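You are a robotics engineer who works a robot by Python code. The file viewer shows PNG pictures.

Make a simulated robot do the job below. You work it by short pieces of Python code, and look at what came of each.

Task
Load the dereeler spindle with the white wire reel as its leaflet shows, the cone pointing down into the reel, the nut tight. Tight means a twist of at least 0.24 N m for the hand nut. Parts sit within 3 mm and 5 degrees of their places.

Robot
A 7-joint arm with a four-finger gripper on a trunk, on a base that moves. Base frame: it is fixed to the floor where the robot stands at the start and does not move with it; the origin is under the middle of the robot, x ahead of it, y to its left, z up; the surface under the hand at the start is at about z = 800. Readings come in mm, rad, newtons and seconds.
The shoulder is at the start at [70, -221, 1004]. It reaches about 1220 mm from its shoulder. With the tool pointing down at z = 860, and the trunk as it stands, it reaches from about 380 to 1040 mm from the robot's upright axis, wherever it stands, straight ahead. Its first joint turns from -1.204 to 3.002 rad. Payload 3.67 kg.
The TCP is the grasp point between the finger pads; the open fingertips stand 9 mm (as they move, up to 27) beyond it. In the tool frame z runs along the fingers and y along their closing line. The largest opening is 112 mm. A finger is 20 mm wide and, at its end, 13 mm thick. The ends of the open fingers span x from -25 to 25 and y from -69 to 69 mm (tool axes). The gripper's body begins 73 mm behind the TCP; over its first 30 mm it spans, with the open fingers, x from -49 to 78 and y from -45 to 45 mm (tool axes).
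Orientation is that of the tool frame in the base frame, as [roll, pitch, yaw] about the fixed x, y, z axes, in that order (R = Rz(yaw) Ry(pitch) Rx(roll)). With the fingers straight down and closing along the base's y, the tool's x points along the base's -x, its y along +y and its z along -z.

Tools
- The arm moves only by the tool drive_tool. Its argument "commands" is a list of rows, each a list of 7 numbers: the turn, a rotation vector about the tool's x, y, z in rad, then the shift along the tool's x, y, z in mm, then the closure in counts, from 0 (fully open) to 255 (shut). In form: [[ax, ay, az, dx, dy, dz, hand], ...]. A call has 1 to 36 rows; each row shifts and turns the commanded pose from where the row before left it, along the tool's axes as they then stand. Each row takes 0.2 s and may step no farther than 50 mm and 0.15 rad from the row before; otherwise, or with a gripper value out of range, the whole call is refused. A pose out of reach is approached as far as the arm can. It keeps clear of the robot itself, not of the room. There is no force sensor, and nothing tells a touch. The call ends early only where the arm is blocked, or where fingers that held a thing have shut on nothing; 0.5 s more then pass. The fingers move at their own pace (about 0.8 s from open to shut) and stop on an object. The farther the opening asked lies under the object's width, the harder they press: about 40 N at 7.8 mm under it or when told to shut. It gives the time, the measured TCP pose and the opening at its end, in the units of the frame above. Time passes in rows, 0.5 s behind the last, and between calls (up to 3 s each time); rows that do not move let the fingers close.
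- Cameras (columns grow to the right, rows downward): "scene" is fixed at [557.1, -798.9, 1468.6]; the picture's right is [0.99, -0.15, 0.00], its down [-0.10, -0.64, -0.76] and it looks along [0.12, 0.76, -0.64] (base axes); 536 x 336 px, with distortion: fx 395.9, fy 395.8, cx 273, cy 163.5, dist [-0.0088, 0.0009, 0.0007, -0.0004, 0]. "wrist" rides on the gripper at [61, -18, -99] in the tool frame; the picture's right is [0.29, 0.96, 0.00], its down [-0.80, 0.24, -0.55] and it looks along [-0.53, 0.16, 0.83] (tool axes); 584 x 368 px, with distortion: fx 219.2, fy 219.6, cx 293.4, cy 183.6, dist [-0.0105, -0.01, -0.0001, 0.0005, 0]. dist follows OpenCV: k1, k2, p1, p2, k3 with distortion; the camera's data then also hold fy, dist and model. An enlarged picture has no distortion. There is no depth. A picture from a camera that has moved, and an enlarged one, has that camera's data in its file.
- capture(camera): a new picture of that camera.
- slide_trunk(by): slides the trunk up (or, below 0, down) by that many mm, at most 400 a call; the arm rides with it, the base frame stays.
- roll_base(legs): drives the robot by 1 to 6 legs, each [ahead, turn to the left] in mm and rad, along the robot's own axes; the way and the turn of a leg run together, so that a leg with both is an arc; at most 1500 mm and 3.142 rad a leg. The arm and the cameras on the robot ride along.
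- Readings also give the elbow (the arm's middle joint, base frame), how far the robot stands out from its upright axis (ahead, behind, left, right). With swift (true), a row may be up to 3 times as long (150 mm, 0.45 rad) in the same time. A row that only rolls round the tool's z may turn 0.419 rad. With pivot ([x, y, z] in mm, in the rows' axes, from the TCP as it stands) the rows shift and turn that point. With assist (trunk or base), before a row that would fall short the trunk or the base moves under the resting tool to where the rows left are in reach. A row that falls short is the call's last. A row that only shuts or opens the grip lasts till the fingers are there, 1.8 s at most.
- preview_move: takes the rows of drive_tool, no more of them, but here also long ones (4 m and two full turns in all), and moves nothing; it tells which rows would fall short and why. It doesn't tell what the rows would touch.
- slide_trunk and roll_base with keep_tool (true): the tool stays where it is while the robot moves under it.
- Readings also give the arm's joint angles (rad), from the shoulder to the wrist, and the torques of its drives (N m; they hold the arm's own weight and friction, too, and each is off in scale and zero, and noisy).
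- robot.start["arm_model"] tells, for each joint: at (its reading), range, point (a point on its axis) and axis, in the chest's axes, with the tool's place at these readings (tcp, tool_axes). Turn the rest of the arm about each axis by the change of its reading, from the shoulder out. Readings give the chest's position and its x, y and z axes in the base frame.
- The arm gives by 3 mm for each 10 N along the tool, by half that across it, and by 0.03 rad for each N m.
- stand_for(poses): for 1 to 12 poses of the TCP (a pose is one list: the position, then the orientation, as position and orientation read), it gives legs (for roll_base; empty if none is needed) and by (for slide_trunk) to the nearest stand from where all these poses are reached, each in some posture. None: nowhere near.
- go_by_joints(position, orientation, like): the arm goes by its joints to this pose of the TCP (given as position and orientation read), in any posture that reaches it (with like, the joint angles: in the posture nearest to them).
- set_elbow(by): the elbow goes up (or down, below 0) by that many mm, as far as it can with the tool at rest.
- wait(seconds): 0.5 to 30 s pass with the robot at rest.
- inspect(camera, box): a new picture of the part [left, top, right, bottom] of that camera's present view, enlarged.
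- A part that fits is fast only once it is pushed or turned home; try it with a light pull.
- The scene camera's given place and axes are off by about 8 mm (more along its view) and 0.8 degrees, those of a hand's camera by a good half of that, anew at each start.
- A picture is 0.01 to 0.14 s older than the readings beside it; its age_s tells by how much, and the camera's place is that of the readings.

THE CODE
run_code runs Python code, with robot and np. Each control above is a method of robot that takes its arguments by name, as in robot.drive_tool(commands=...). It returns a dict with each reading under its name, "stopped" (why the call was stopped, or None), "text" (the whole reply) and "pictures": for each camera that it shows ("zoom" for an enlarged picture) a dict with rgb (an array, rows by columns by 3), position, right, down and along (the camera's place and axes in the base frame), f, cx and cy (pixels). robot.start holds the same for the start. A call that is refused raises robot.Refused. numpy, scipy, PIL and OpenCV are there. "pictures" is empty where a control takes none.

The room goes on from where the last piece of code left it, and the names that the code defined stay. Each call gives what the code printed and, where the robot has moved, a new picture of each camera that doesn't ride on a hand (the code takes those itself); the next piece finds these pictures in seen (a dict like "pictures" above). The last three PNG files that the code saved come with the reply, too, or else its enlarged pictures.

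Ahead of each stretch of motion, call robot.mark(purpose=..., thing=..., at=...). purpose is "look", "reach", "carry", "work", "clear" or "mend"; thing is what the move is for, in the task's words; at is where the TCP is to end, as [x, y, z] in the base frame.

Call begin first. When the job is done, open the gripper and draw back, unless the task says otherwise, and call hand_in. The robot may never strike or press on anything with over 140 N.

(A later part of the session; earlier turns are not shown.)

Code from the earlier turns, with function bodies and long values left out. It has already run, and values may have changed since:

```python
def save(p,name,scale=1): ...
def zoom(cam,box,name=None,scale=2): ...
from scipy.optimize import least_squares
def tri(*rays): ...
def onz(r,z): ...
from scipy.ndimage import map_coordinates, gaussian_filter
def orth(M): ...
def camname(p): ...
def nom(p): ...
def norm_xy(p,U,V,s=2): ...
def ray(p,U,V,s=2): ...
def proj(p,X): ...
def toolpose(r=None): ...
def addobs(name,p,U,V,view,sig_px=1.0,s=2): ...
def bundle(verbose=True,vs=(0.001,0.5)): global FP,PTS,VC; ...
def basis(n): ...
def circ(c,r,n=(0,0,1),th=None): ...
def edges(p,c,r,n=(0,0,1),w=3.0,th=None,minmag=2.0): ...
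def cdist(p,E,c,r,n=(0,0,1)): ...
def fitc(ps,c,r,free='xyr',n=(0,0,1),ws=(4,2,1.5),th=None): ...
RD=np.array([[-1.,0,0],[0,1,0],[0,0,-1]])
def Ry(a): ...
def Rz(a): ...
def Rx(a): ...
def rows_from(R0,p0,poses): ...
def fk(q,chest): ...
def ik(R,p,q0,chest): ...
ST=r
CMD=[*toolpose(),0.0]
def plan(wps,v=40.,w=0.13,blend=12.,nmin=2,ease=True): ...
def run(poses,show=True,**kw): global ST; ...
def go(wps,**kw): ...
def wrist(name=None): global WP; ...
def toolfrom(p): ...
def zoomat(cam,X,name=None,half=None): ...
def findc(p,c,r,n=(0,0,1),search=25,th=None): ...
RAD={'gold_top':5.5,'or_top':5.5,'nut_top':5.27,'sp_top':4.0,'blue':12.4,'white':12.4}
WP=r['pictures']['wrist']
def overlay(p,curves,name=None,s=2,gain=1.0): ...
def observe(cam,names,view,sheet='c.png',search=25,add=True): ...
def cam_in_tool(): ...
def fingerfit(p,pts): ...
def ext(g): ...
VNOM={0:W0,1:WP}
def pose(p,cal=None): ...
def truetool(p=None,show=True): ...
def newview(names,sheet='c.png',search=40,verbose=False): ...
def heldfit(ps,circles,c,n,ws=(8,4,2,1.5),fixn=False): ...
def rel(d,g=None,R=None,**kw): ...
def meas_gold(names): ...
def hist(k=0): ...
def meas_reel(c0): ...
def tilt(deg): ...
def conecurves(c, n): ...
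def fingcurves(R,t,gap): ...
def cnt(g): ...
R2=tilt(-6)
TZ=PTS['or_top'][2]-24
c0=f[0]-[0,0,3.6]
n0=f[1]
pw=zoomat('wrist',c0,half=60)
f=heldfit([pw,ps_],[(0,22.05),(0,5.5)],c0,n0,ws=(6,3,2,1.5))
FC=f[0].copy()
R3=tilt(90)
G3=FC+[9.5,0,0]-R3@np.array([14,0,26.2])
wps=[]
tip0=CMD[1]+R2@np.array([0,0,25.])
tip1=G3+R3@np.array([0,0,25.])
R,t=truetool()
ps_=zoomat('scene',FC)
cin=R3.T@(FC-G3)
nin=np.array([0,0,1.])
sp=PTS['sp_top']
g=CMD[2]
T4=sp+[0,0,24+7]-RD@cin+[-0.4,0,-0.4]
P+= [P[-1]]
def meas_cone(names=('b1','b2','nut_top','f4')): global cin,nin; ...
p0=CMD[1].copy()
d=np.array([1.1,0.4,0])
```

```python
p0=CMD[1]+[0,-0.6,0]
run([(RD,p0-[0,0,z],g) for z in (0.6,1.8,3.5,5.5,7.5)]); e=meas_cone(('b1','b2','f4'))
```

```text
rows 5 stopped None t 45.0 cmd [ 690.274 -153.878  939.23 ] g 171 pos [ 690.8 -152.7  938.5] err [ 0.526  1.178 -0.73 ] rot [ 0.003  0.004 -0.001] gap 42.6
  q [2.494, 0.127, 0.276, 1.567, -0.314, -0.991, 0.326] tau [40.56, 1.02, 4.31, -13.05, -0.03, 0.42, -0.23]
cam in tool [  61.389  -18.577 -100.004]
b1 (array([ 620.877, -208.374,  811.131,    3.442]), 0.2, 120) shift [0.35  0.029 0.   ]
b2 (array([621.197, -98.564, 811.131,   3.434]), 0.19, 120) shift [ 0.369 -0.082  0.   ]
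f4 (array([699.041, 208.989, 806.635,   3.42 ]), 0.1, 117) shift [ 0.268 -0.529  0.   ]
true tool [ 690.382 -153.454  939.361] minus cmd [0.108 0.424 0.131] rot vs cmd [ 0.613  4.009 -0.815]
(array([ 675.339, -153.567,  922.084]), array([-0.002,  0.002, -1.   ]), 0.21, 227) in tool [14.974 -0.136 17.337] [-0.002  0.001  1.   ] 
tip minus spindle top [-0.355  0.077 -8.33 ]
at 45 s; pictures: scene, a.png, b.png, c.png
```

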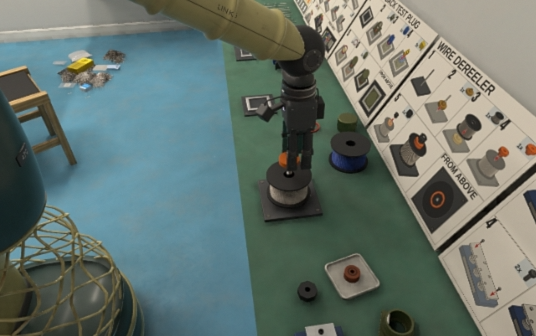

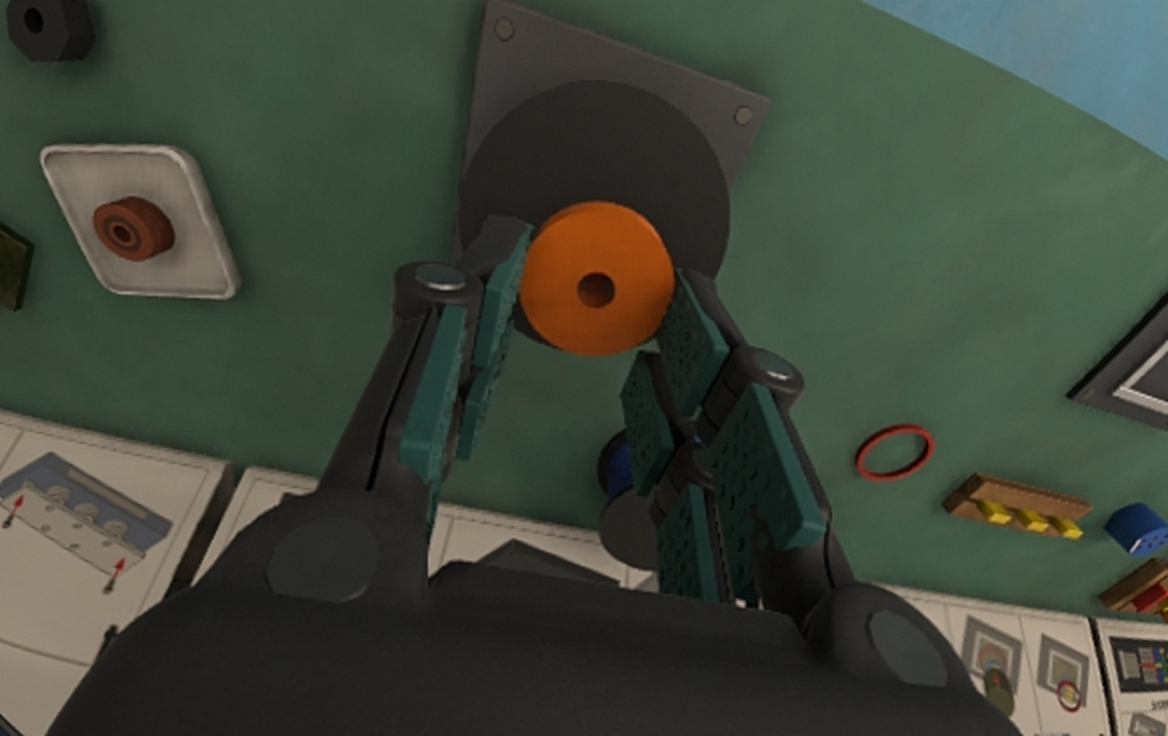

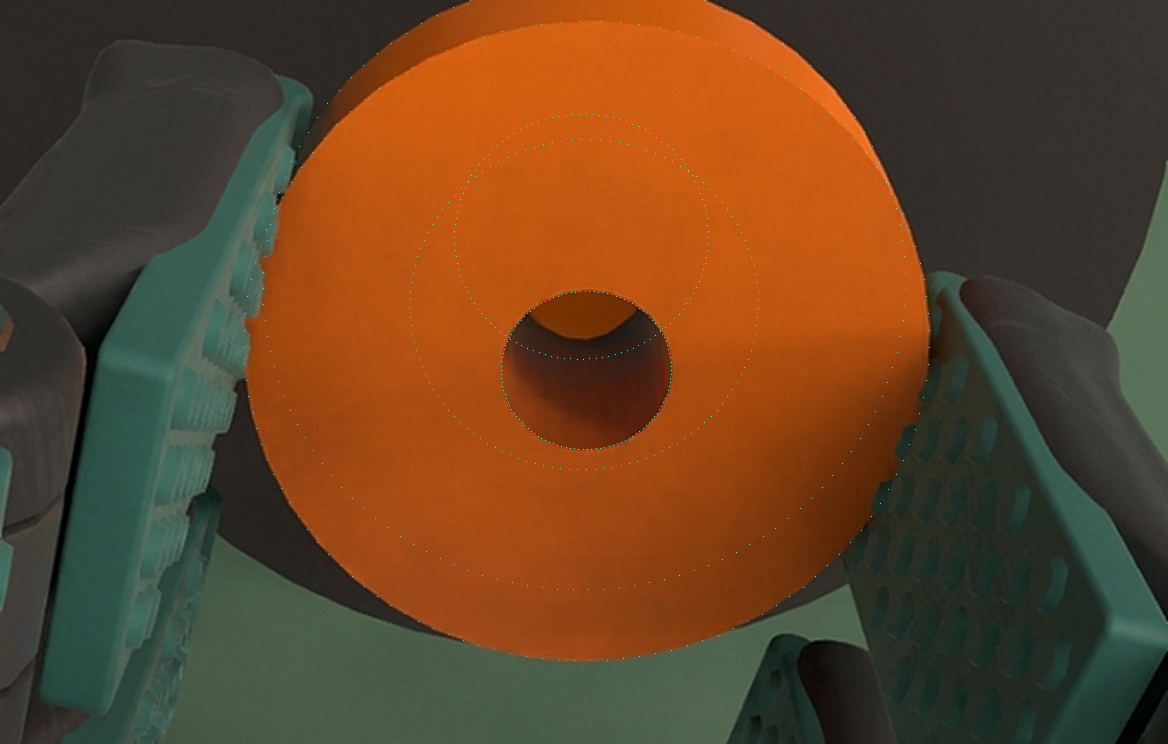

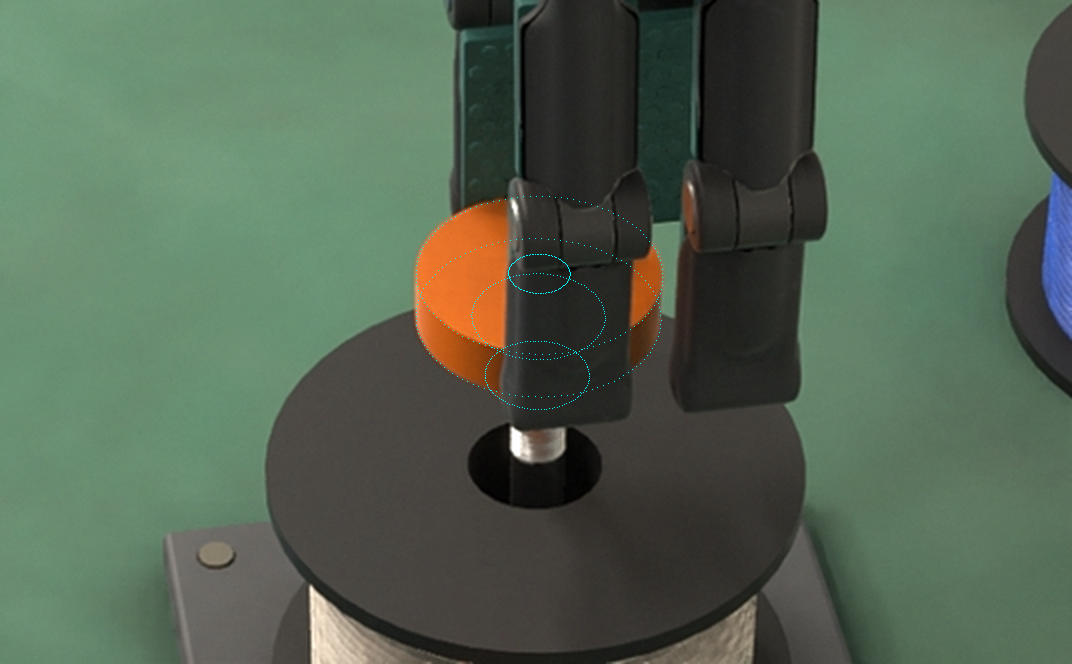

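```python
p0=CMD[1].copy()
run([(RD,p0-[0,0,z],g) for z in (4,11,19,25,30,33.5,35.7)]); e=meas_cone(('b2','sp_top'))
```

```text
rows 7 stopped None t 46.8 cmd [ 690.274 -153.878  903.53 ] g 171 pos [ 691.7 -152.2  904.3] err [1.426 1.678 0.77 ] rot [ 0.003  0.004 -0.001] gap 42.6
  q [2.459, 0.119, 0.265, 1.585, -0.319, -0.935, 0.33] tau [40.41, 1.17, 4.21, -12.69, 0.05, 0.23, -0.27]
cam in tool [ 62.287 -18.579 -99.5  ]
b2 (array([620.319, -98.114, 811.122,   3.445]), 0.22, 120) shift [-0.529  0.366  0.   ]
sp_top (array([ 675.349, -153.232,  906.414,    3.988]), 0.22, 110) shift [-0.294  0.368  0.   ]
true tool [ 690.871 -153.223  904.211] minus cmd [0.596 0.656 0.681] rot vs cmd [ 0.384  4.464 -1.447]
(array([ 675.82 , -153.323,  886.928]), array([-0.002,  0.   , -1.   ]), 0.19, 153) in tool [14.973 -0.129 17.35 ] [-0.002 -0.     1.   ] 
tip minus spindle top [  0.151   0.253 -43.501]
at 47 s; pictures: scene, a.png, b.png, c.png
```

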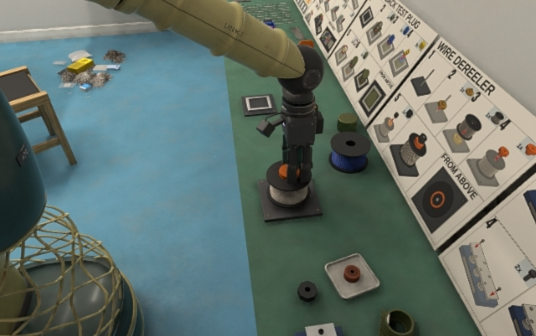

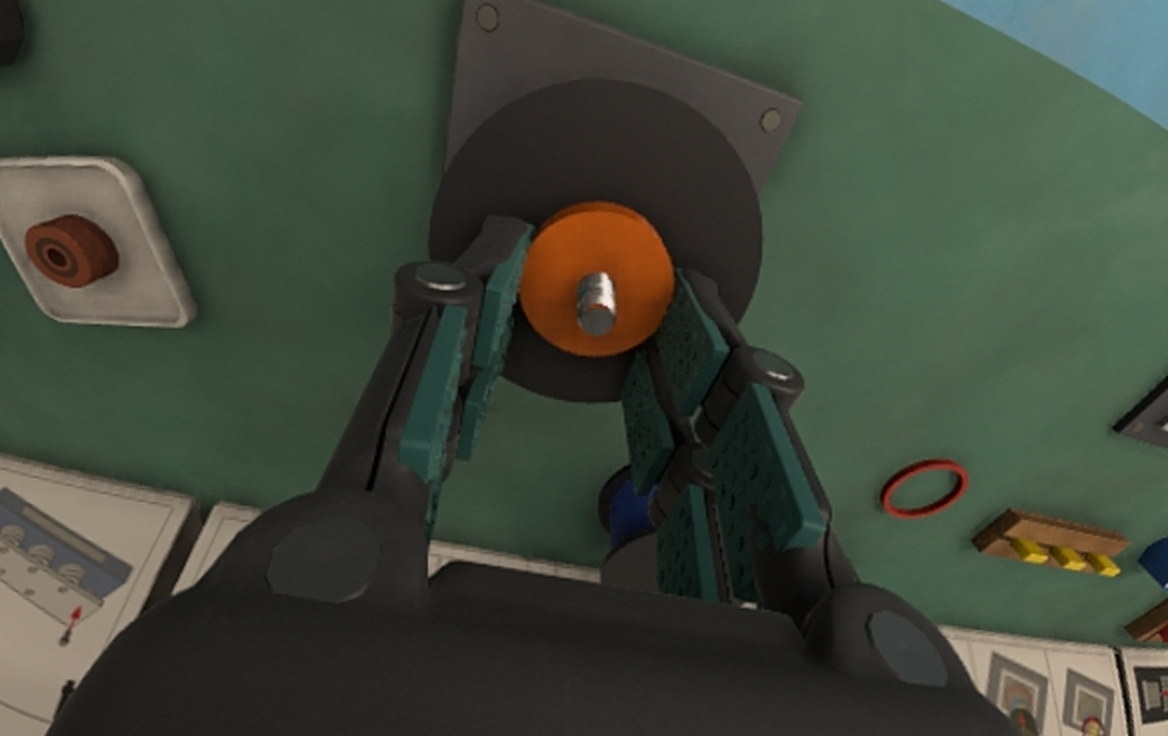

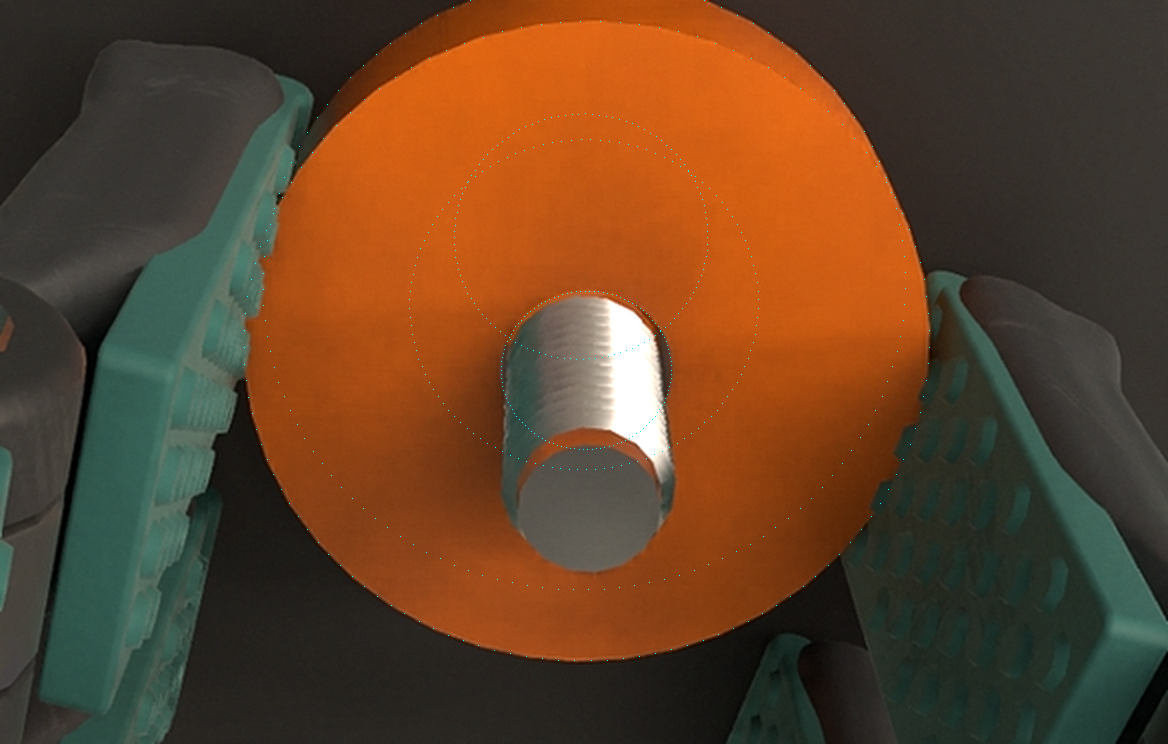

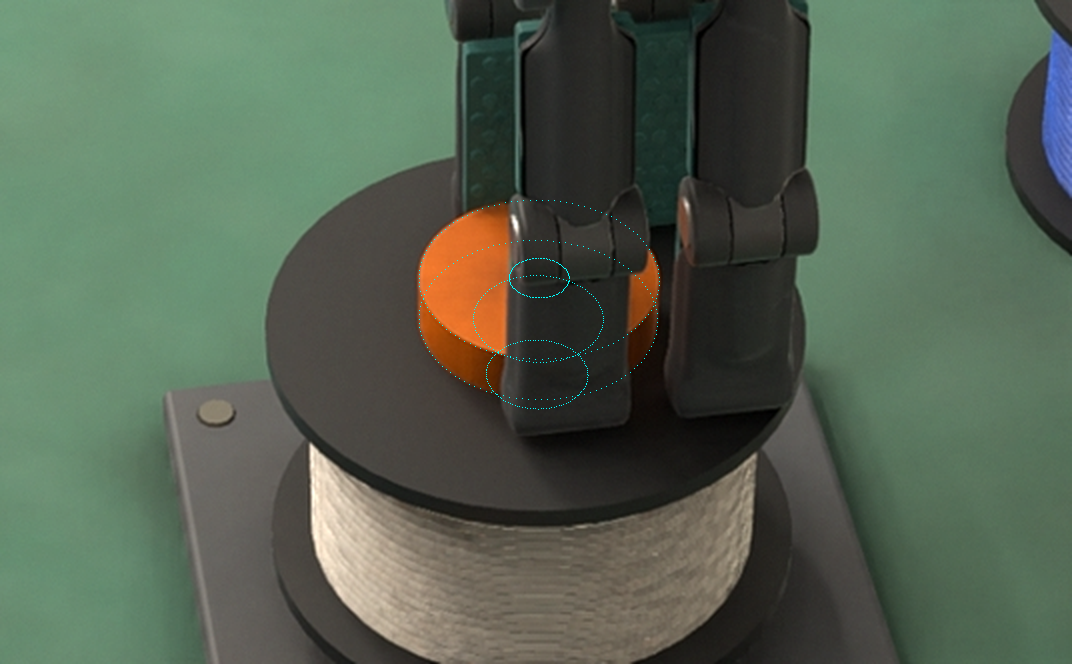

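```python
print(ST['text'])
nt=PTS['nut_top'].copy(); sp=PTS['sp_top'].copy(); print(nt,sp)
def yaw(d): return Rz(np.radians(d))@RD
for a in (77.4,122.4,167.4):
  for b in (-57.6,-102.6,-147.6):
    ps=[(RD,CMD[1]+[0,0,45],120),(yaw(min(a,77.4)),nt+[0,0,60],120),(yaw(min(a,77.4)),nt+[0,0,12],120),(yaw(min(a,77.4)),nt+[0,0,100],120),(yaw(a),sp+[0,0,35],120)]
    ps+=[(yaw(x),sp+[0,0,30],120) for x in np.linspace(a,b,5)[1:]]
    print(a,b,robot.preview_move(commands=rows_from(CMD[0],CMD[1],ps))['text'])
```

```text
t: 46.8
position: [691.7, -152.2, 904.3]
orientation: [3.139, -0.004, 3.141]
finger_gap: 42.6
joint angles: [2.459, 0.119, 0.265, 1.585, -0.319, -0.935, 0.33]
joint torques: [40.41, 1.17, 4.21, -12.69, 0.05, 0.23, -0.27]
elbow: [305.0, -274.2, 1383.8]
joints allow a turn about the tool's z of: [1.92, -3.84]
trunk travel left (down, up): [-452.0, 388.0]
robot x, y, heading: [-116.9, 0.5, 0.001]
stands out: [877.0, 280.0, 300.0, 349.0]
chest position: [-119.2, 0.3, 1004.4]
chest axes: [[1.0, 0.0, -0.0004], [0.0, 1.0, 0.0003], [0.0004, -0.0003, 1.0]]
[ 664.172 -403.384  820.465] [ 675.618 -153.568  906.428]
77.4 -57.6 every row is in reach
77.4 -102.6 every row is in reach
77.4 -147.6 every row is in reach
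122.4 -57.6 every row is in reach
122.4 -102.6 every row is in reach
122.4 -147.6 every row is in reach
167.4 -57.6 every row is in reach
167.4 -102.6 every row is in reach
167.4 -147.6 every row is in reach
at 47 s; pictures: scene
```

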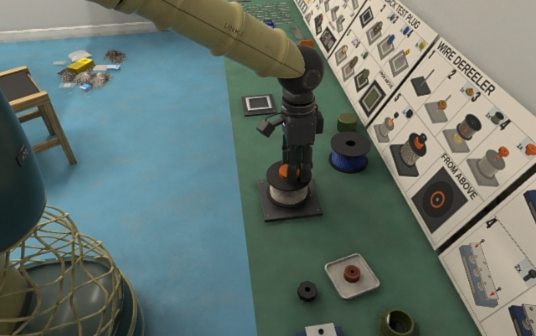

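```python
robot.mark(purpose='clear',thing='orange cone',at=[690,-154,945])
run([(RD,CMD[1].copy(),cnt(54))],show=False)
robot.mark(purpose='reach',thing='hand nut',at=[float(nt[0]),float(nt[1]),832.4])
g=cnt(54)
go([(RD,[690,-153.9,946],g),(yaw(12),[680,-250,944],g),(yaw(32.4),[nt[0]-0.3,nt[1],880],cnt(48)),(yaw(32.4),[nt[0]-0.3,nt[1],832.2],cnt(48))],v=30,blend=9)
wrist('a.png'); R,t=truetool()
pw=zoomat('wrist',nt,'b.png',half=60)
ps_=zoomat('scene',sp-[0,0,30],'c.png')
print(fitc([ps_],[sp[0],sp[1],886.3],22.05,'xz'),fitc([ps_],[sp[0],sp[1],876.3],50.05,'xz'))
```

```text
rows 14 stopped None t 50.6 cmd [ 663.872 -403.384  832.2  ] g 146 pos [ 665.9 -400.3  830.7] err [ 2.028  3.084 -1.5  ] rot [-0.003 -0.001  0.002] gap 47.6
  q [2.433, 0.506, 0.169, 1.634, -0.648, -0.902, -0.339] tau [39.34, -13.7, 8.54, -9.5, -0.06, 0.38, -0.22]
cam in tool [  63.376  -18.031 -100.89 ]
true tool [ 664.036 -401.248  832.373] minus cmd [0.165 2.136 0.173] rot vs cmd [-1.528 -1.102  3.071]
(array([ 675.439, -153.568,  886.001,   22.05 ]), 0.39, 47) (array([ 675.329, -153.568,  876.025,   50.05 ]), 0.22, 37)
at 51 s; pictures: scene, a.png, b.png, c.png
```

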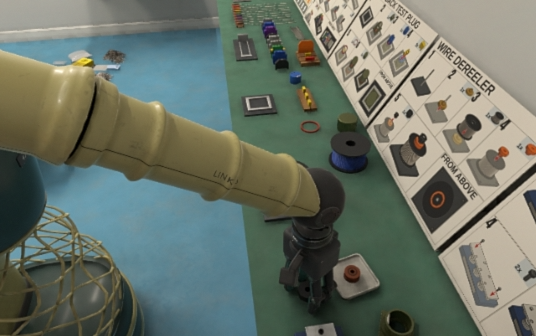

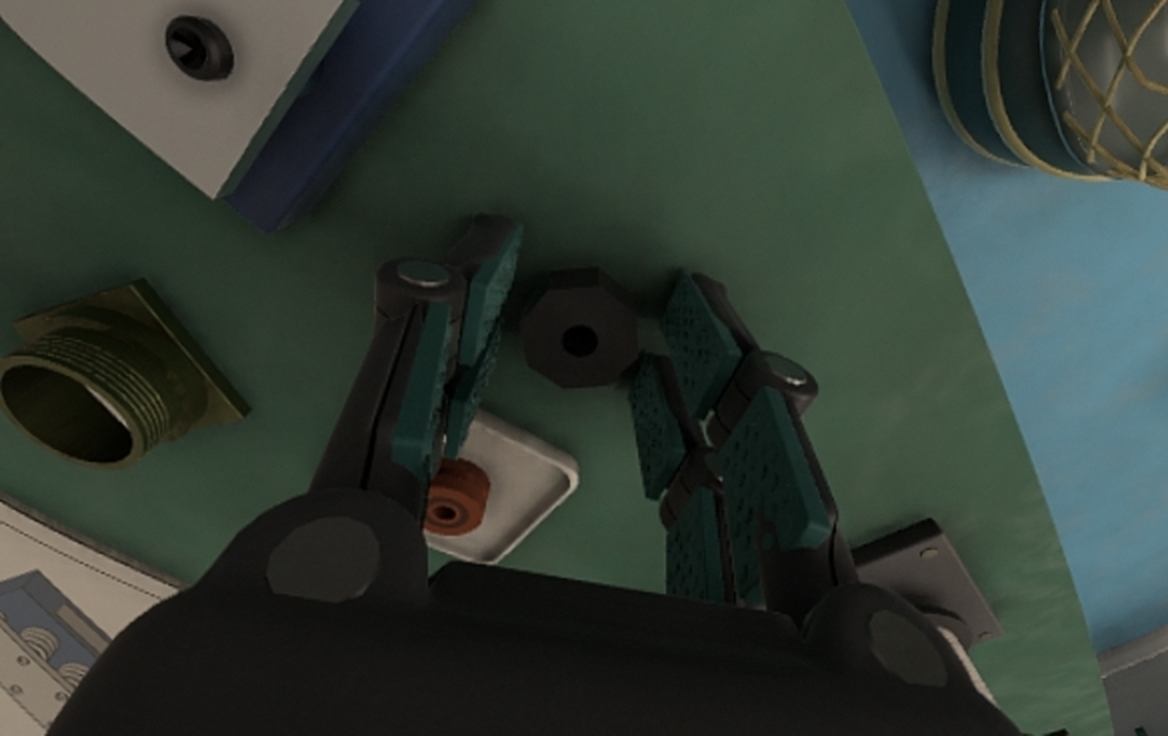

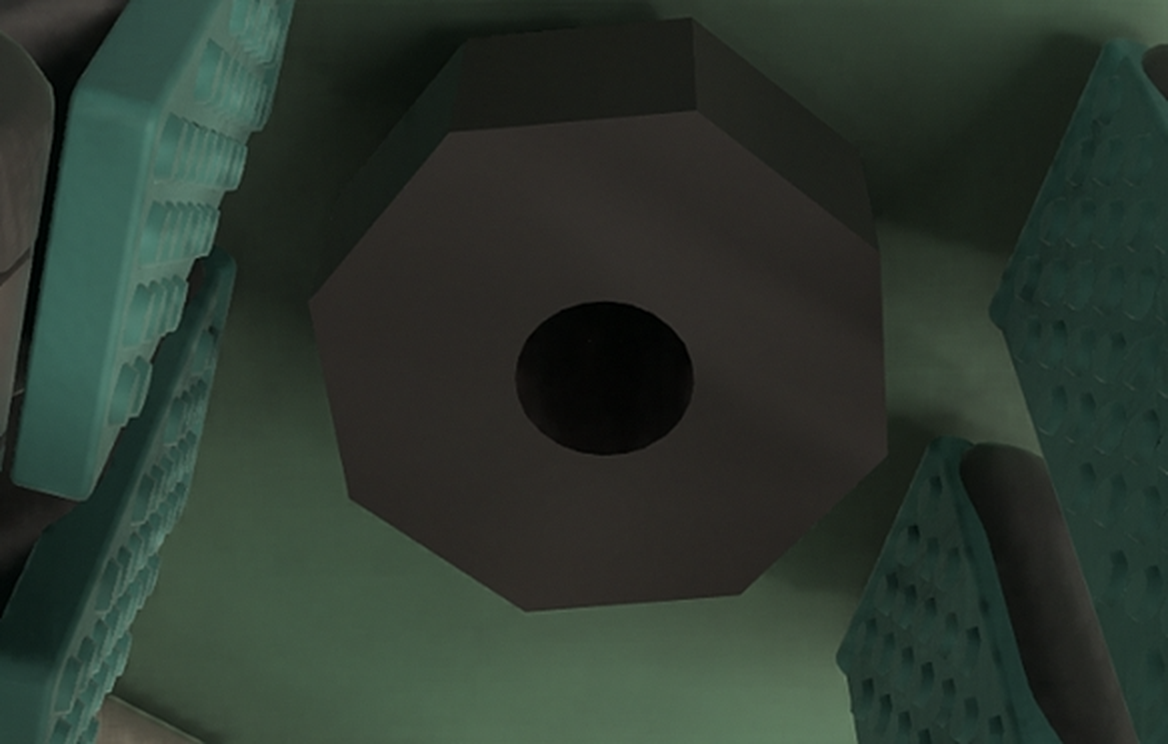

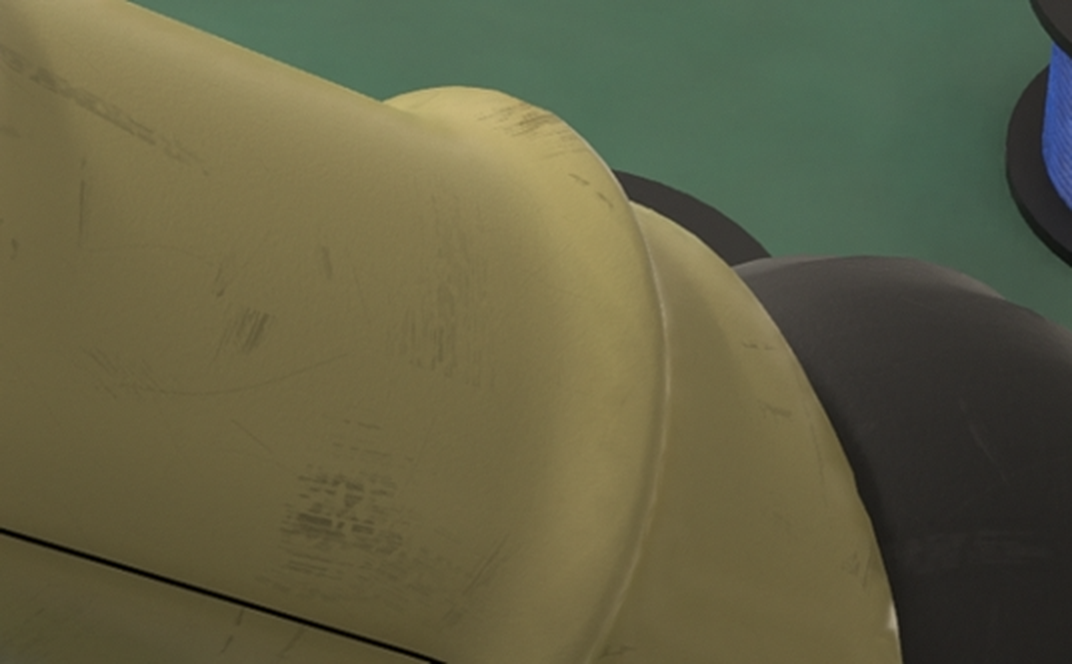

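```python
NR=18.06; NH=15.0
def octv(c,n,a,R_=None,dz=0):
    return circ(np.array(c)+np.array(n)*dz,R_ or NR,n,a+np.arange(8)*np.pi/4)
def octcurves(c,n,a):
    V=octv(c,n,a); B=octv(c,n,a,dz=-NH)
    return [np.linspace(V[i],V[(i+1)%8],14) for i in range(8)]+[np.linspace(B[i],B[(i+1)%8],8) for i in range(8)]+[circ(c,5.28,n)[::2]]
def lineedges(p,A,B,w,m=14,minmag=1.5):
    a,b=proj(p,A),proj(p,B); tg=(b-a)/np.linalg.norm(b-a); nr=np.array([tg[1],-tg[0]])
    if '_im' not in p: p['_im']=gaussian_filter(p['rgb'].astype(float),(0.8,0.8,0))
    im=p['_im']; s=np.arange(-w,w+.01,0.1); out=[]; H,Wd=im.shape[:2]
    for u in np.linspace(0.1,0.9,m):
        q=a+(b-a)*u
        if not(w+2<q[0]<Wd-w-3 and w+2<q[1]<H-w-3): continue
        def sm(o): return np.stack([map_coordinates(im[...,k],[q[1]+(s+o)*nr[1],q[0]+(s+o)*nr[0]],order=1) for k in range(3)],1)
        gg=np.linalg.norm(sm(0.7)-sm(-0.7),axis=1); i=gg.argmax()
        if 2<i<len(s)-3 and gg[i]>minmag:
            j=slice(max(0,i-10),i+11); ww=np.clip(gg[j]-0.7*gg[i],0,None); out.append(q+nr*(s[j]@ww/ww.sum()))
    return np.array(out).reshape(-1,2)
def nutfit(ps,c,n,a,ws=(14,7,3,2),fixn=False,fixxy=False,hole=True):
    c=np.array(c,float); n=np.array(n,float)
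    for w in ws:
        V=octv(c,n,a); Es=[[lineedges(p,V[i],V[(i+1)%8],w if camname(p)=='wrist' else max(1.5,w/3)) for i in range(8)] for p in ps]
        Hs=[edges(p,c,5.28,n,w if camname(p)=='wrist' else max(1.5,w/3),np.linspace(0,2*np.pi,40,endpoint=False)) if hole else np.zeros((0,2)) for p in ps]
        e1,e2,_=basis(n)
        def un(x):
            m=n+e1*x[3]/30+e2*x[4]/30; return c+x[:3],m/np.linalg.norm(m),a+x[5]/20
        def res(x):
            cc,m,aa=un(x); V=octv(cc,m,aa); o=[x[3:5]*(300 if fixn else 0.01),x[:2]*(300 if fixxy else 0.001)]
            for p,EE,Hh in zip(ps,Es,Hs):
                uv=proj(p,V)
                for i,E in enumerate(EE):
                    tg=uv[(i+1)%8]-uv[i]; tg/=np.linalg.norm(tg); d=E-uv[i]; o.append(d[:,0]*tg[1]-d[:,1]*tg[0])
                if len(Hh): o.append(cdist(p,Hh,cc,5.28,m))
            return np.concatenate(o)
        s=least_squares(res,np.zeros(6),loss='cauchy',f_scale=0.5 if w<=3 else w/3); c,n,a=un(s.x)
    return c,n,a,round(float(np.median(np.abs(s.fun))),2),len(s.fun)
def psi(R): return np.arctan2((R@RD.T)[1,0],(R@RD.T)[0,0])
c0=findc(pw,nt,5.28); f=nutfit([pw],c0,[0,0,1],np.radians(32.4)); print(f,'in tool',R.T@(f[0]-t),np.degrees(f[2]-psi(R)))
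nin_c=R.T@(f[0]-t)
assert np.abs(nin_c[:2]).max()<2.5
GN=cnt(25)
run([(CMD[0],CMD[1].copy(),GN)])
wrist(); R,t=truetool(); c0=t+R@np.array([0,0,nin_c[2]]); pw=zoomat('wrist',c0,half=60)
f=nutfit([pw],findc(pw,c0,5.28),[0,0,1],psi(R)); print(f,'in tool',R.T@(f[0]-t),R.T@f[1],np.degrees(f[2]-psi(R))); nin_c=R.T@(f[0]-t)
overlay(pw,octcurves(*f[:3]),'a.png',gain=2);
```

```text
(array([ 663.652, -402.565,  821.161]), array([-0.001,  0.001,  1.   ]), np.float64(0.5624476113445852), 0.09, 156) in tool [ 1.034 -0.881 11.213] -0.3500963327268914
rows 1 stopped None t 51.7 cmd [ 663.872 -403.384  832.2  ] g 198 pos [ 665.6 -400.4  831.2] err [ 1.728  2.984 -1.   ] rot [-0.002 -0.     0.002] gap 31.2
  q [2.435, 0.506, 0.169, 1.634, -0.648, -0.902, -0.34] tau [39.05, -14.17, 9.11, -10.35, 0.1, 0.23, -0.27]
cam in tool [  63.345  -18.068 -100.908]
true tool [ 663.809 -401.337  832.915] minus cmd [-0.063  2.047  0.715] rot vs cmd [-0.42  -0.845  3.103]
(array([ 664.07 , -401.2  ,  822.291]), array([0.005, 0.012, 1.   ]), np.float64(0.6006495920604564), 0.11, 146) in tool [-0.289 -0.016 10.625] [-0.011  0.007 -1.   ] 1.836897907943532
at 52 s; pictures: scene, a.png
```

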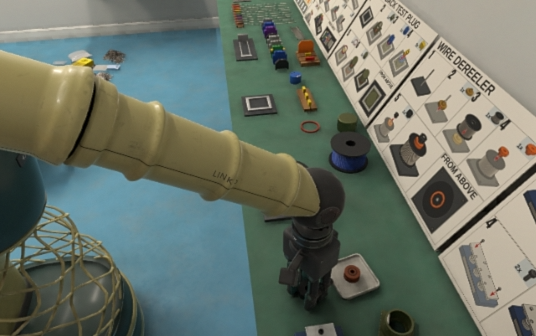

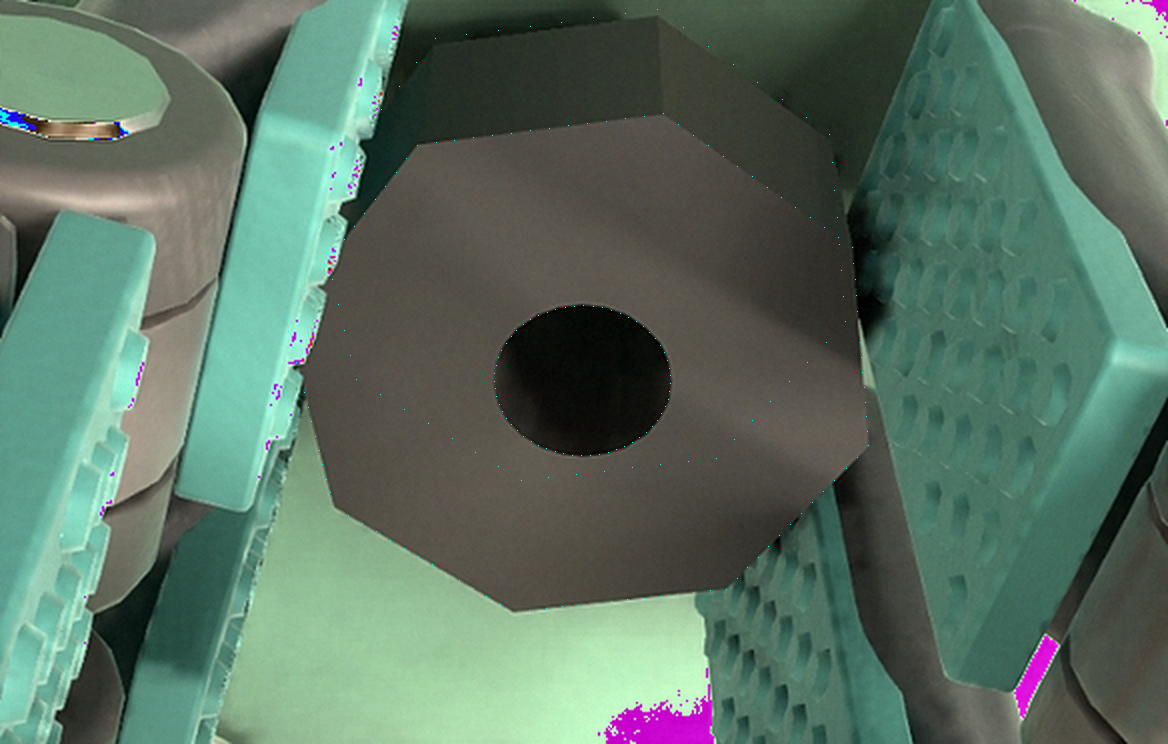

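```python
NH=14.0
robot.mark(purpose='carry',thing='hand nut onto the spindle',at=[float(sp[0]),float(sp[1]),934.])
g=GN
P=plan([(yaw(42),[nt[0],nt[1]+2,870],g),(yaw(95),[668,-300,952],g),(yaw(160),[sp[0]-0.3,sp[1]-2,956],g),(yaw(167.4),[sp[0]-0.3,sp[1]-0.3,944],g)],v=32,w=0.145,blend=9)
P+=[P[-1]]
run(P); print(ST['text']); wrist('a.png'); zoomat('scene',sp,'c.png');
```

```text
rows 19 stopped None t 56.0 cmd [ 675.318 -153.868  944.   ] g 198 pos [ 676.8 -153.4  942.9] err [ 1.482  0.468 -1.1  ] rot [-0.001  0.003 -0.002] gap 31.2
  q [2.295, 0.499, 0.803, 1.607, -0.925, -1.255, -2.168] tau [42.4, -4.44, 15.31, -8.88, 0.13, 0.21, -0.33]
t: 56.0
position: [676.8, -153.4, 942.9]
orientation: [3.14, 0.003, -0.222]
finger_gap: 31.2
joint angles: [2.295, 0.499, 0.803, 1.607, -0.925, -1.255, -2.168]
joint torques: [42.4, -4.44, 15.31, -8.88, 0.13, 0.21, -0.33]
elbow: [317.1, -446.9, 1294.1]
joints allow a turn about the tool's z of: [4.712, -0.873]
trunk travel left (down, up): [-452.0, 388.0]
robot x, y, heading: [-116.9, 0.5, 0.001]
stands out: [885.0, 280.0, 300.0, 546.0]
chest position: [-118.4, -1.5, 1003.1]
chest axes: [[1.0, 0.0001, -0.0004], [-0.0001, 1.0, 0.0004], [0.0004, -0.0004, 1.0]]
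cam in tool [  60.262  -17.201 -100.609]
at 56 s; pictures: scene, a.png, c.png
```

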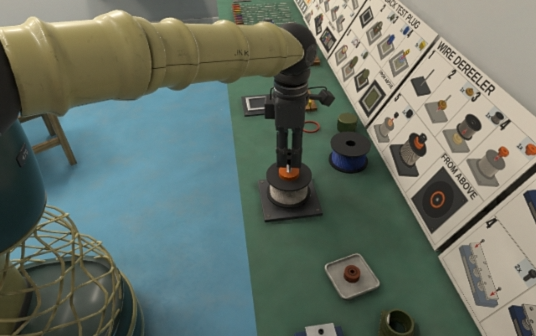

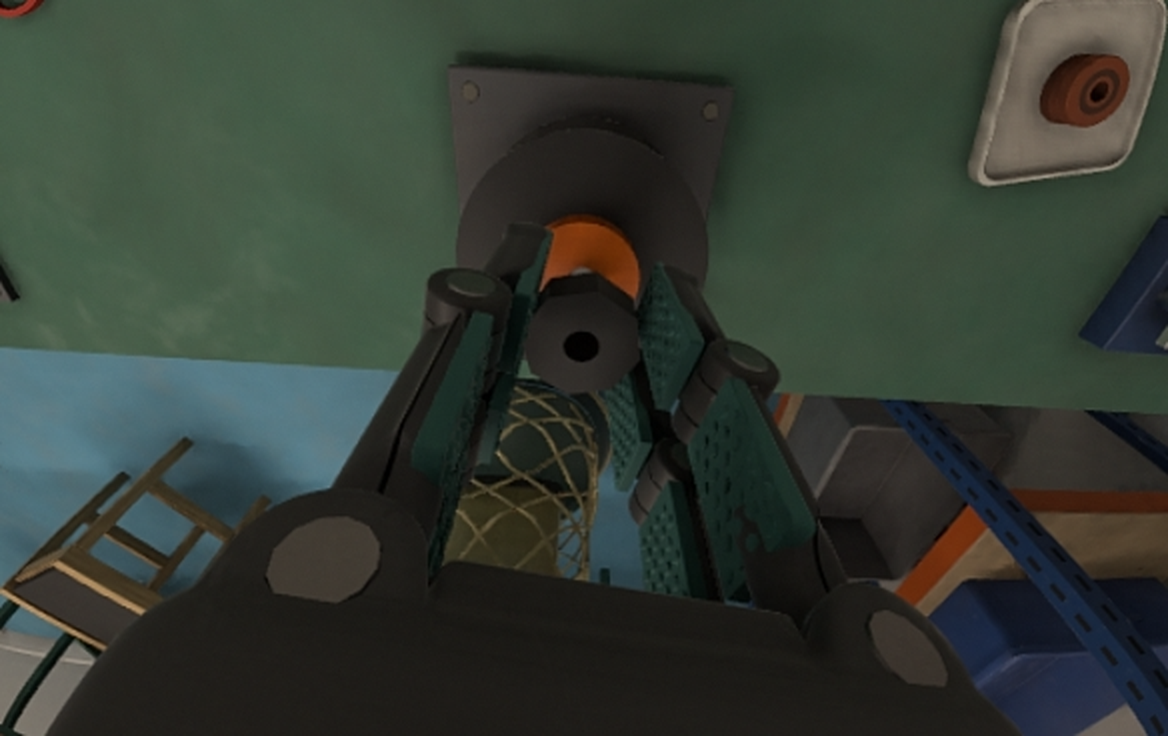

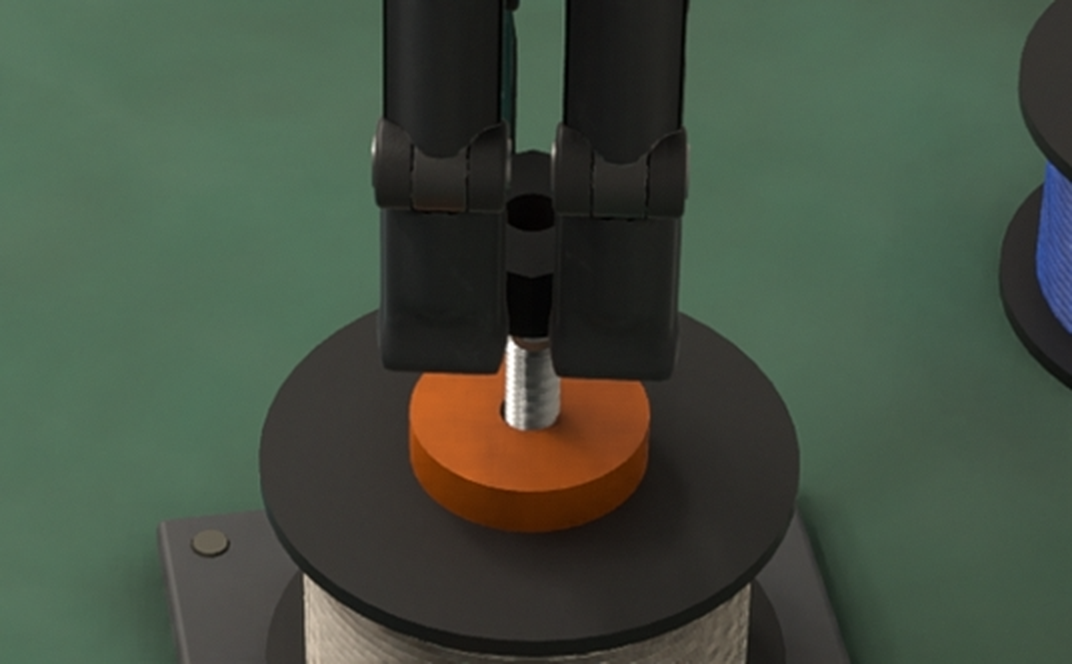

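```python
ps_=zoomat('scene',sp-[0,0,30])
fc=fitc([ps_],[sp[0],sp[1],886.3],22.05,'xy',th=np.linspace(np.pi*0.95,np.pi*2.05,80)); fr=fitc([ps_],[sp[0],sp[1],876.3],50.05,'xy',th=np.linspace(np.pi*0.7,np.pi*2.2,100)); print(fc,fr,sp)
CONE_C=fc[0][:3]; REEL_C=fr[0][:3]
VK=[100]
def localize(verbose=True):
    v=VK[0]; VNOM[v]=WP; VC[v]=np.zeros(6); R,t=truetool(show=False)
    items=[]
    for n in ('b1','b2','b3','b4','f1','f4','blue'):
        q=R.T@(PTS[n]-t)
        if q[0]<25: continue
        p=zoomat('wrist',PTS[n])
        if p is None: continue
        try:
            f=fitc([p],findc(p,PTS[n],RAD[n],search=35),RAD[n],'xyr',ws=(2,1.5))
            if abs(f[0][3]/RAD[n]-1)<0.03 and f[2]>100: items.append((n,p,proj(p,f[0][:3])))
        except Exception: pass
    pb=zoomat('wrist',sp-[0,0,25],half=125); Es=[]
    th=psi(R)+np.pi+np.linspace(-1.0,1.0,50)
    for w in (0,4,2,1.5):
        if w: Es=[(edges(pb,CONE_C,22.05,(0,0,1),w,th),CONE_C,22.05),(edges(pb,REEL_C,50.05,(0,0,1),w,psi(R)+np.pi+np.linspace(-1.4,1.4,60)),REEL_C,50.05)]
        def res(x):
            VC[v]=x*np.array([1e-3]*3+[1]*3); o=[x[:3]/2.5,x[3:]/1.2]
            for n,p,q in items: o.append((proj(p,PTS[n])-q)/0.4)
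            for E,c,r in Es:
                if len(E): o.append(cdist(pb,E,c,r)/1.5)
            return np.concatenate(o)
        s=least_squares(res,VC[v]/np.array([1e-3]*3+[1]*3),loss='soft_l1',f_scale=1.0); res(s.x)
    if verbose: print('loc',[i[0] for i in items],s.x,np.abs(s.fun[6:6+2*len(items)]).round(1))
    return truetool(show=verbose)
NUT={'a':psi(CMD[0])+np.radians(1.8)}
def meas_nut(c0=None,a0=None,name='a.png',verbose=True):
    global nin_c,WP
    WP=robot.capture(camera='wrist')['pictures']['wrist']; R,t=localize(verbose)
    c0=t+R@nin_c if c0 is None else np.array(c0,float); pw=zoomat('wrist',c0,half=60)
    f=nutfit([pw],findc(pw,c0,5.28),[0,0,1],psi(R) if a0 is None else a0); nin_c=R.T@(f[0]-t)
    print('nut top',f[0],'n',f[1],'fit',f[3:],'in tool',nin_c,'angle in hand',round(np.degrees(f[2]-psi(R)),2),'psi',round(np.degrees(psi(R)),2),'\n  bottom minus tip',f[0]-20*f[1]-sp)
    if name: overlay(pw,octcurves(*f[:3]),name,gain=1.8)
    return f
f=meas_nut(); overlay(zoomat('scene',sp),octcurves(*f[:3]),'b.png',gain=1.8);
```

```text
(array([ 675.196, -153.141,  886.3  ,   22.05 ]), 0.07, 77) (array([ 675.157, -153.426,  876.3  ,   50.05 ]), 0.19, 94) [ 675.618 -153.568  906.428]
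loc ['b3', 'b4'] [-3.041 -0.808 -0.488 -0.992  0.345 -0.007] [0.2 0.  0.1 0.2]
true tool [ 674.905 -153.862  944.073] minus cmd [-0.412  0.006  0.073] rot vs cmd [-2.24   1.203 -1.977]
nut top [ 674.625 -153.808  933.462] n [-0.01  -0.002  1.   ] fit (0.11, 147) in tool [-0.279 -0.018 10.611] angle in hand 1.79 psi 167.29 
  bottom minus tip [-0.784 -0.204  7.035]
at 56 s; pictures: a.png, b.png
```

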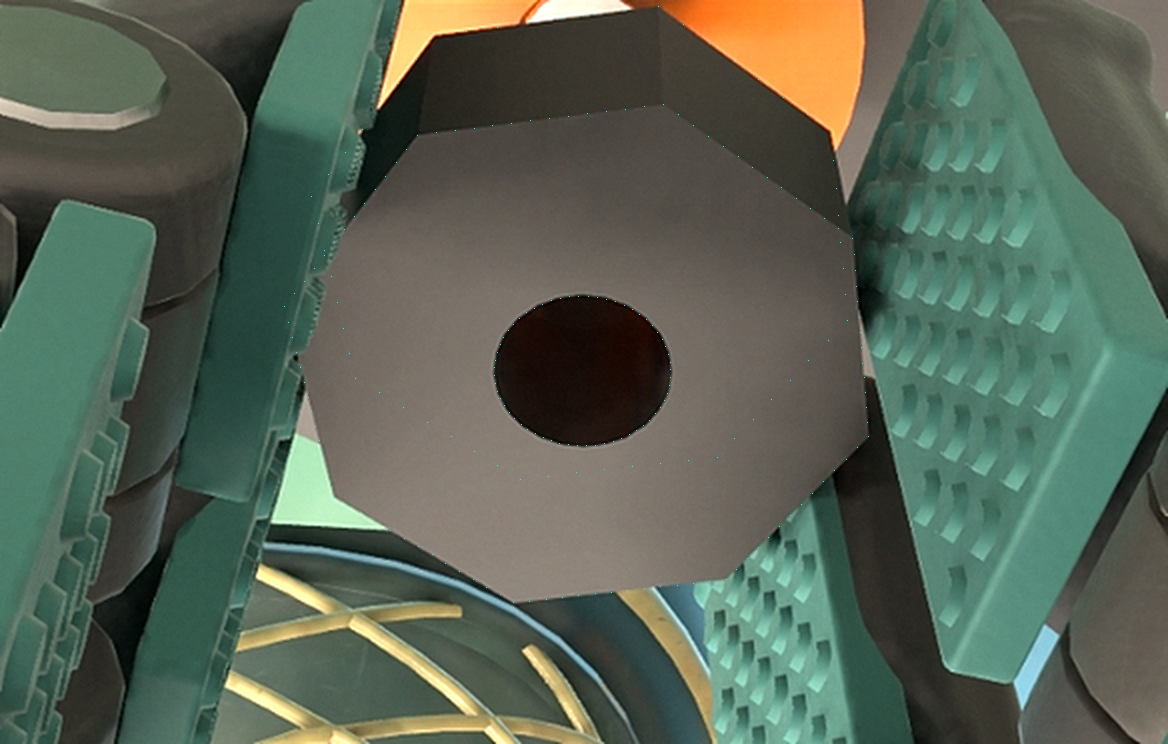

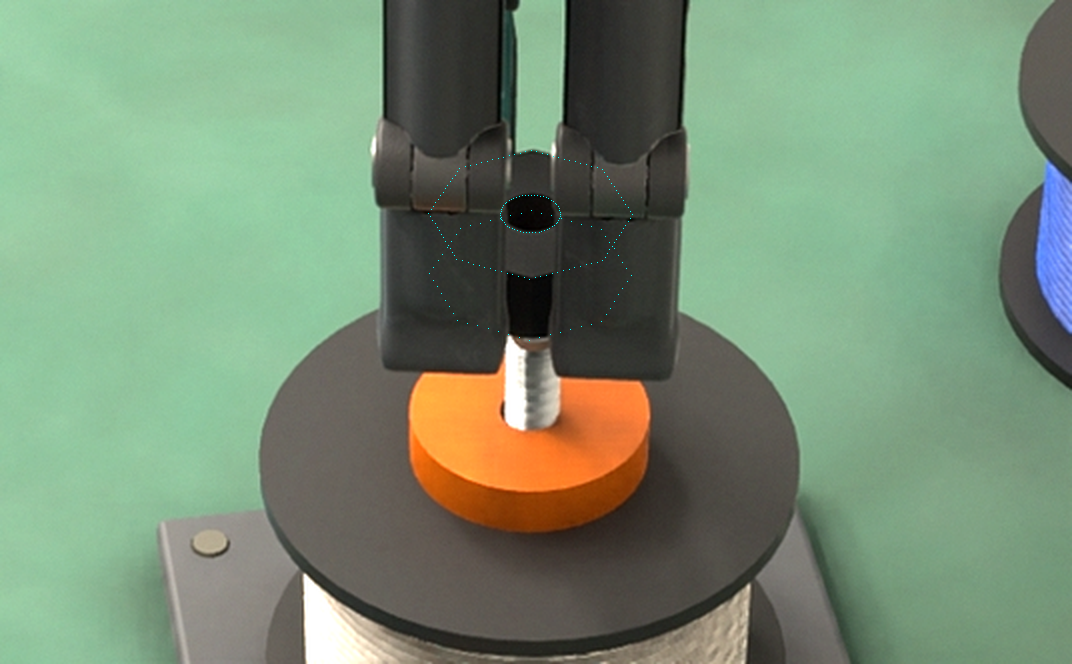

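```python
p0=CMD[1].copy(); d=np.array([0.55,0.2,0]); Rn=CMD[0]
run([(Rn,p0+d*a-[0,0,z],g) for a,z in ((0.8,2),(1,5),(1,7.5),(1,9.3),(1,10.5))]); f=meas_nut()
```

```text
rows 5 stopped None t 57.2 cmd [ 675.868 -153.668  933.5  ] g 198 pos [ 676.8 -152.6  933.2] err [ 0.932  1.068 -0.3  ] rot [-0.002  0.003 -0.002] gap 31.2
  q [2.286, 0.497, 0.798, 1.613, -0.932, -1.241, -2.164] tau [41.77, -5.3, 15.71, -9.61, 0.13, 0.33, -0.3]
loc ['b3', 'b4'] [-0.904 -0.339  0.435 -0.84  -1.68  -1.187] [0.2 0.1 0.2 0.1]
true tool [ 675.148 -153.371  934.167] minus cmd [-0.72   0.297  0.667] rot vs cmd [-2.326  2.285 -2.406]
nut top [ 674.846 -153.321  923.54 ] n [-0.009 -0.002  1.   ] fit (0.11, 146) in tool [-0.287 -0.012 10.628] angle in hand 1.8 psi 167.26 
  bottom minus tip [-0.594  0.282 -2.888]
at 57 s; pictures: scene, a.png
```

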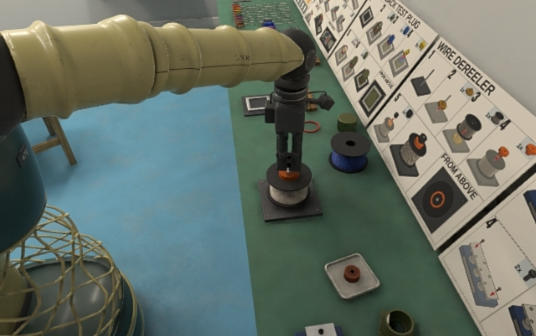

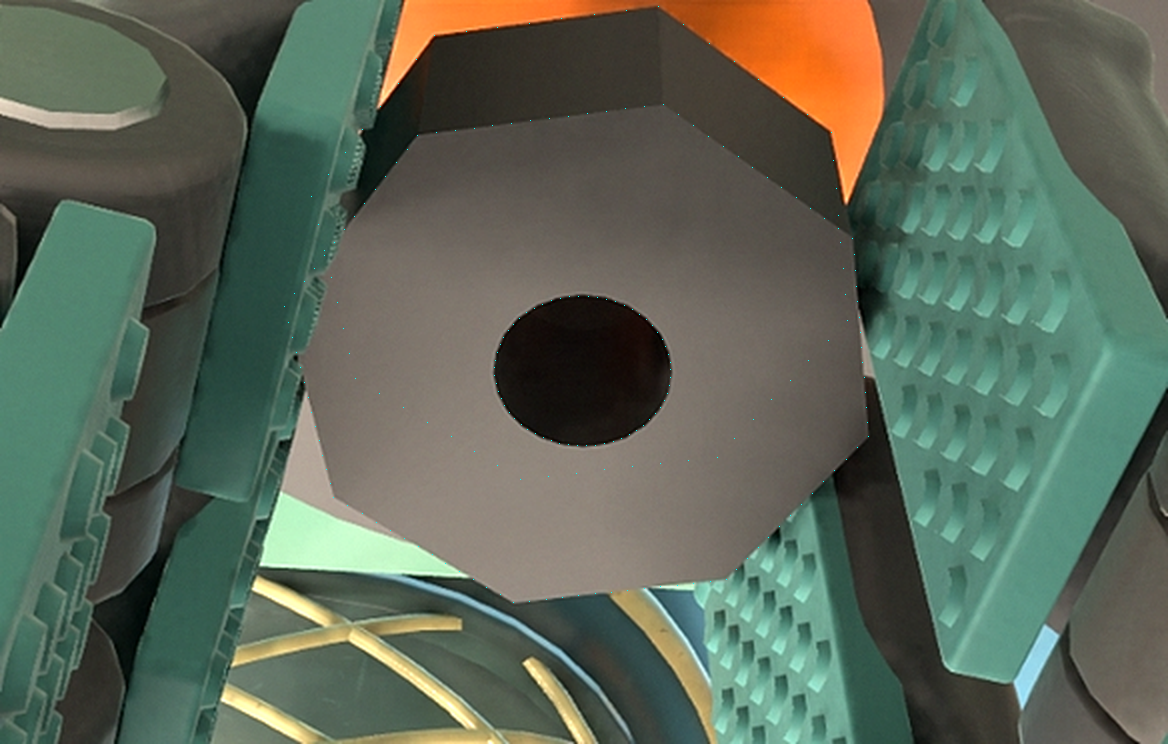

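```python
p0=CMD[1].copy(); d=np.array([0.35,-0.15,0])
run([(Rn,p0+d*a-[0,0,z],g) for a,z in ((1,1.2),(1,2.8),(1,4.0))]); f=meas_nut()
```

```text
rows 3 stopped None t 58.1 cmd [ 676.218 -153.818  929.5  ] g 198 pos [ 676.8 -153.3  931.3] err [0.582 0.518 1.8  ] rot [-0.001  0.003 -0.002] gap 31.2
  q [2.283, 0.496, 0.794, 1.613, -0.934, -1.236, -2.162] tau [42.04, -5.95, 14.94, -8.68, 0.04, 0.42, -0.24]
loc ['b3', 'b4'] [-0.203 -0.064  1.526 -0.465 -1.317 -1.105] [0.2 0.  0.2 0.2]
true tool [ 675.829 -153.448  930.047] minus cmd [-0.389  0.37   0.547] rot vs cmd [-2.811  2.197 -2.588]
nut top [ 675.542 -153.4    919.439] n [-0.01  -0.001  1.   ] fit (0.1, 144) in tool [-0.275 -0.017 10.609] angle in hand 1.81 psi 167.25 
  bottom minus tip [ 0.116  0.19  -6.988]
at 58 s; pictures: scene, a.png
```

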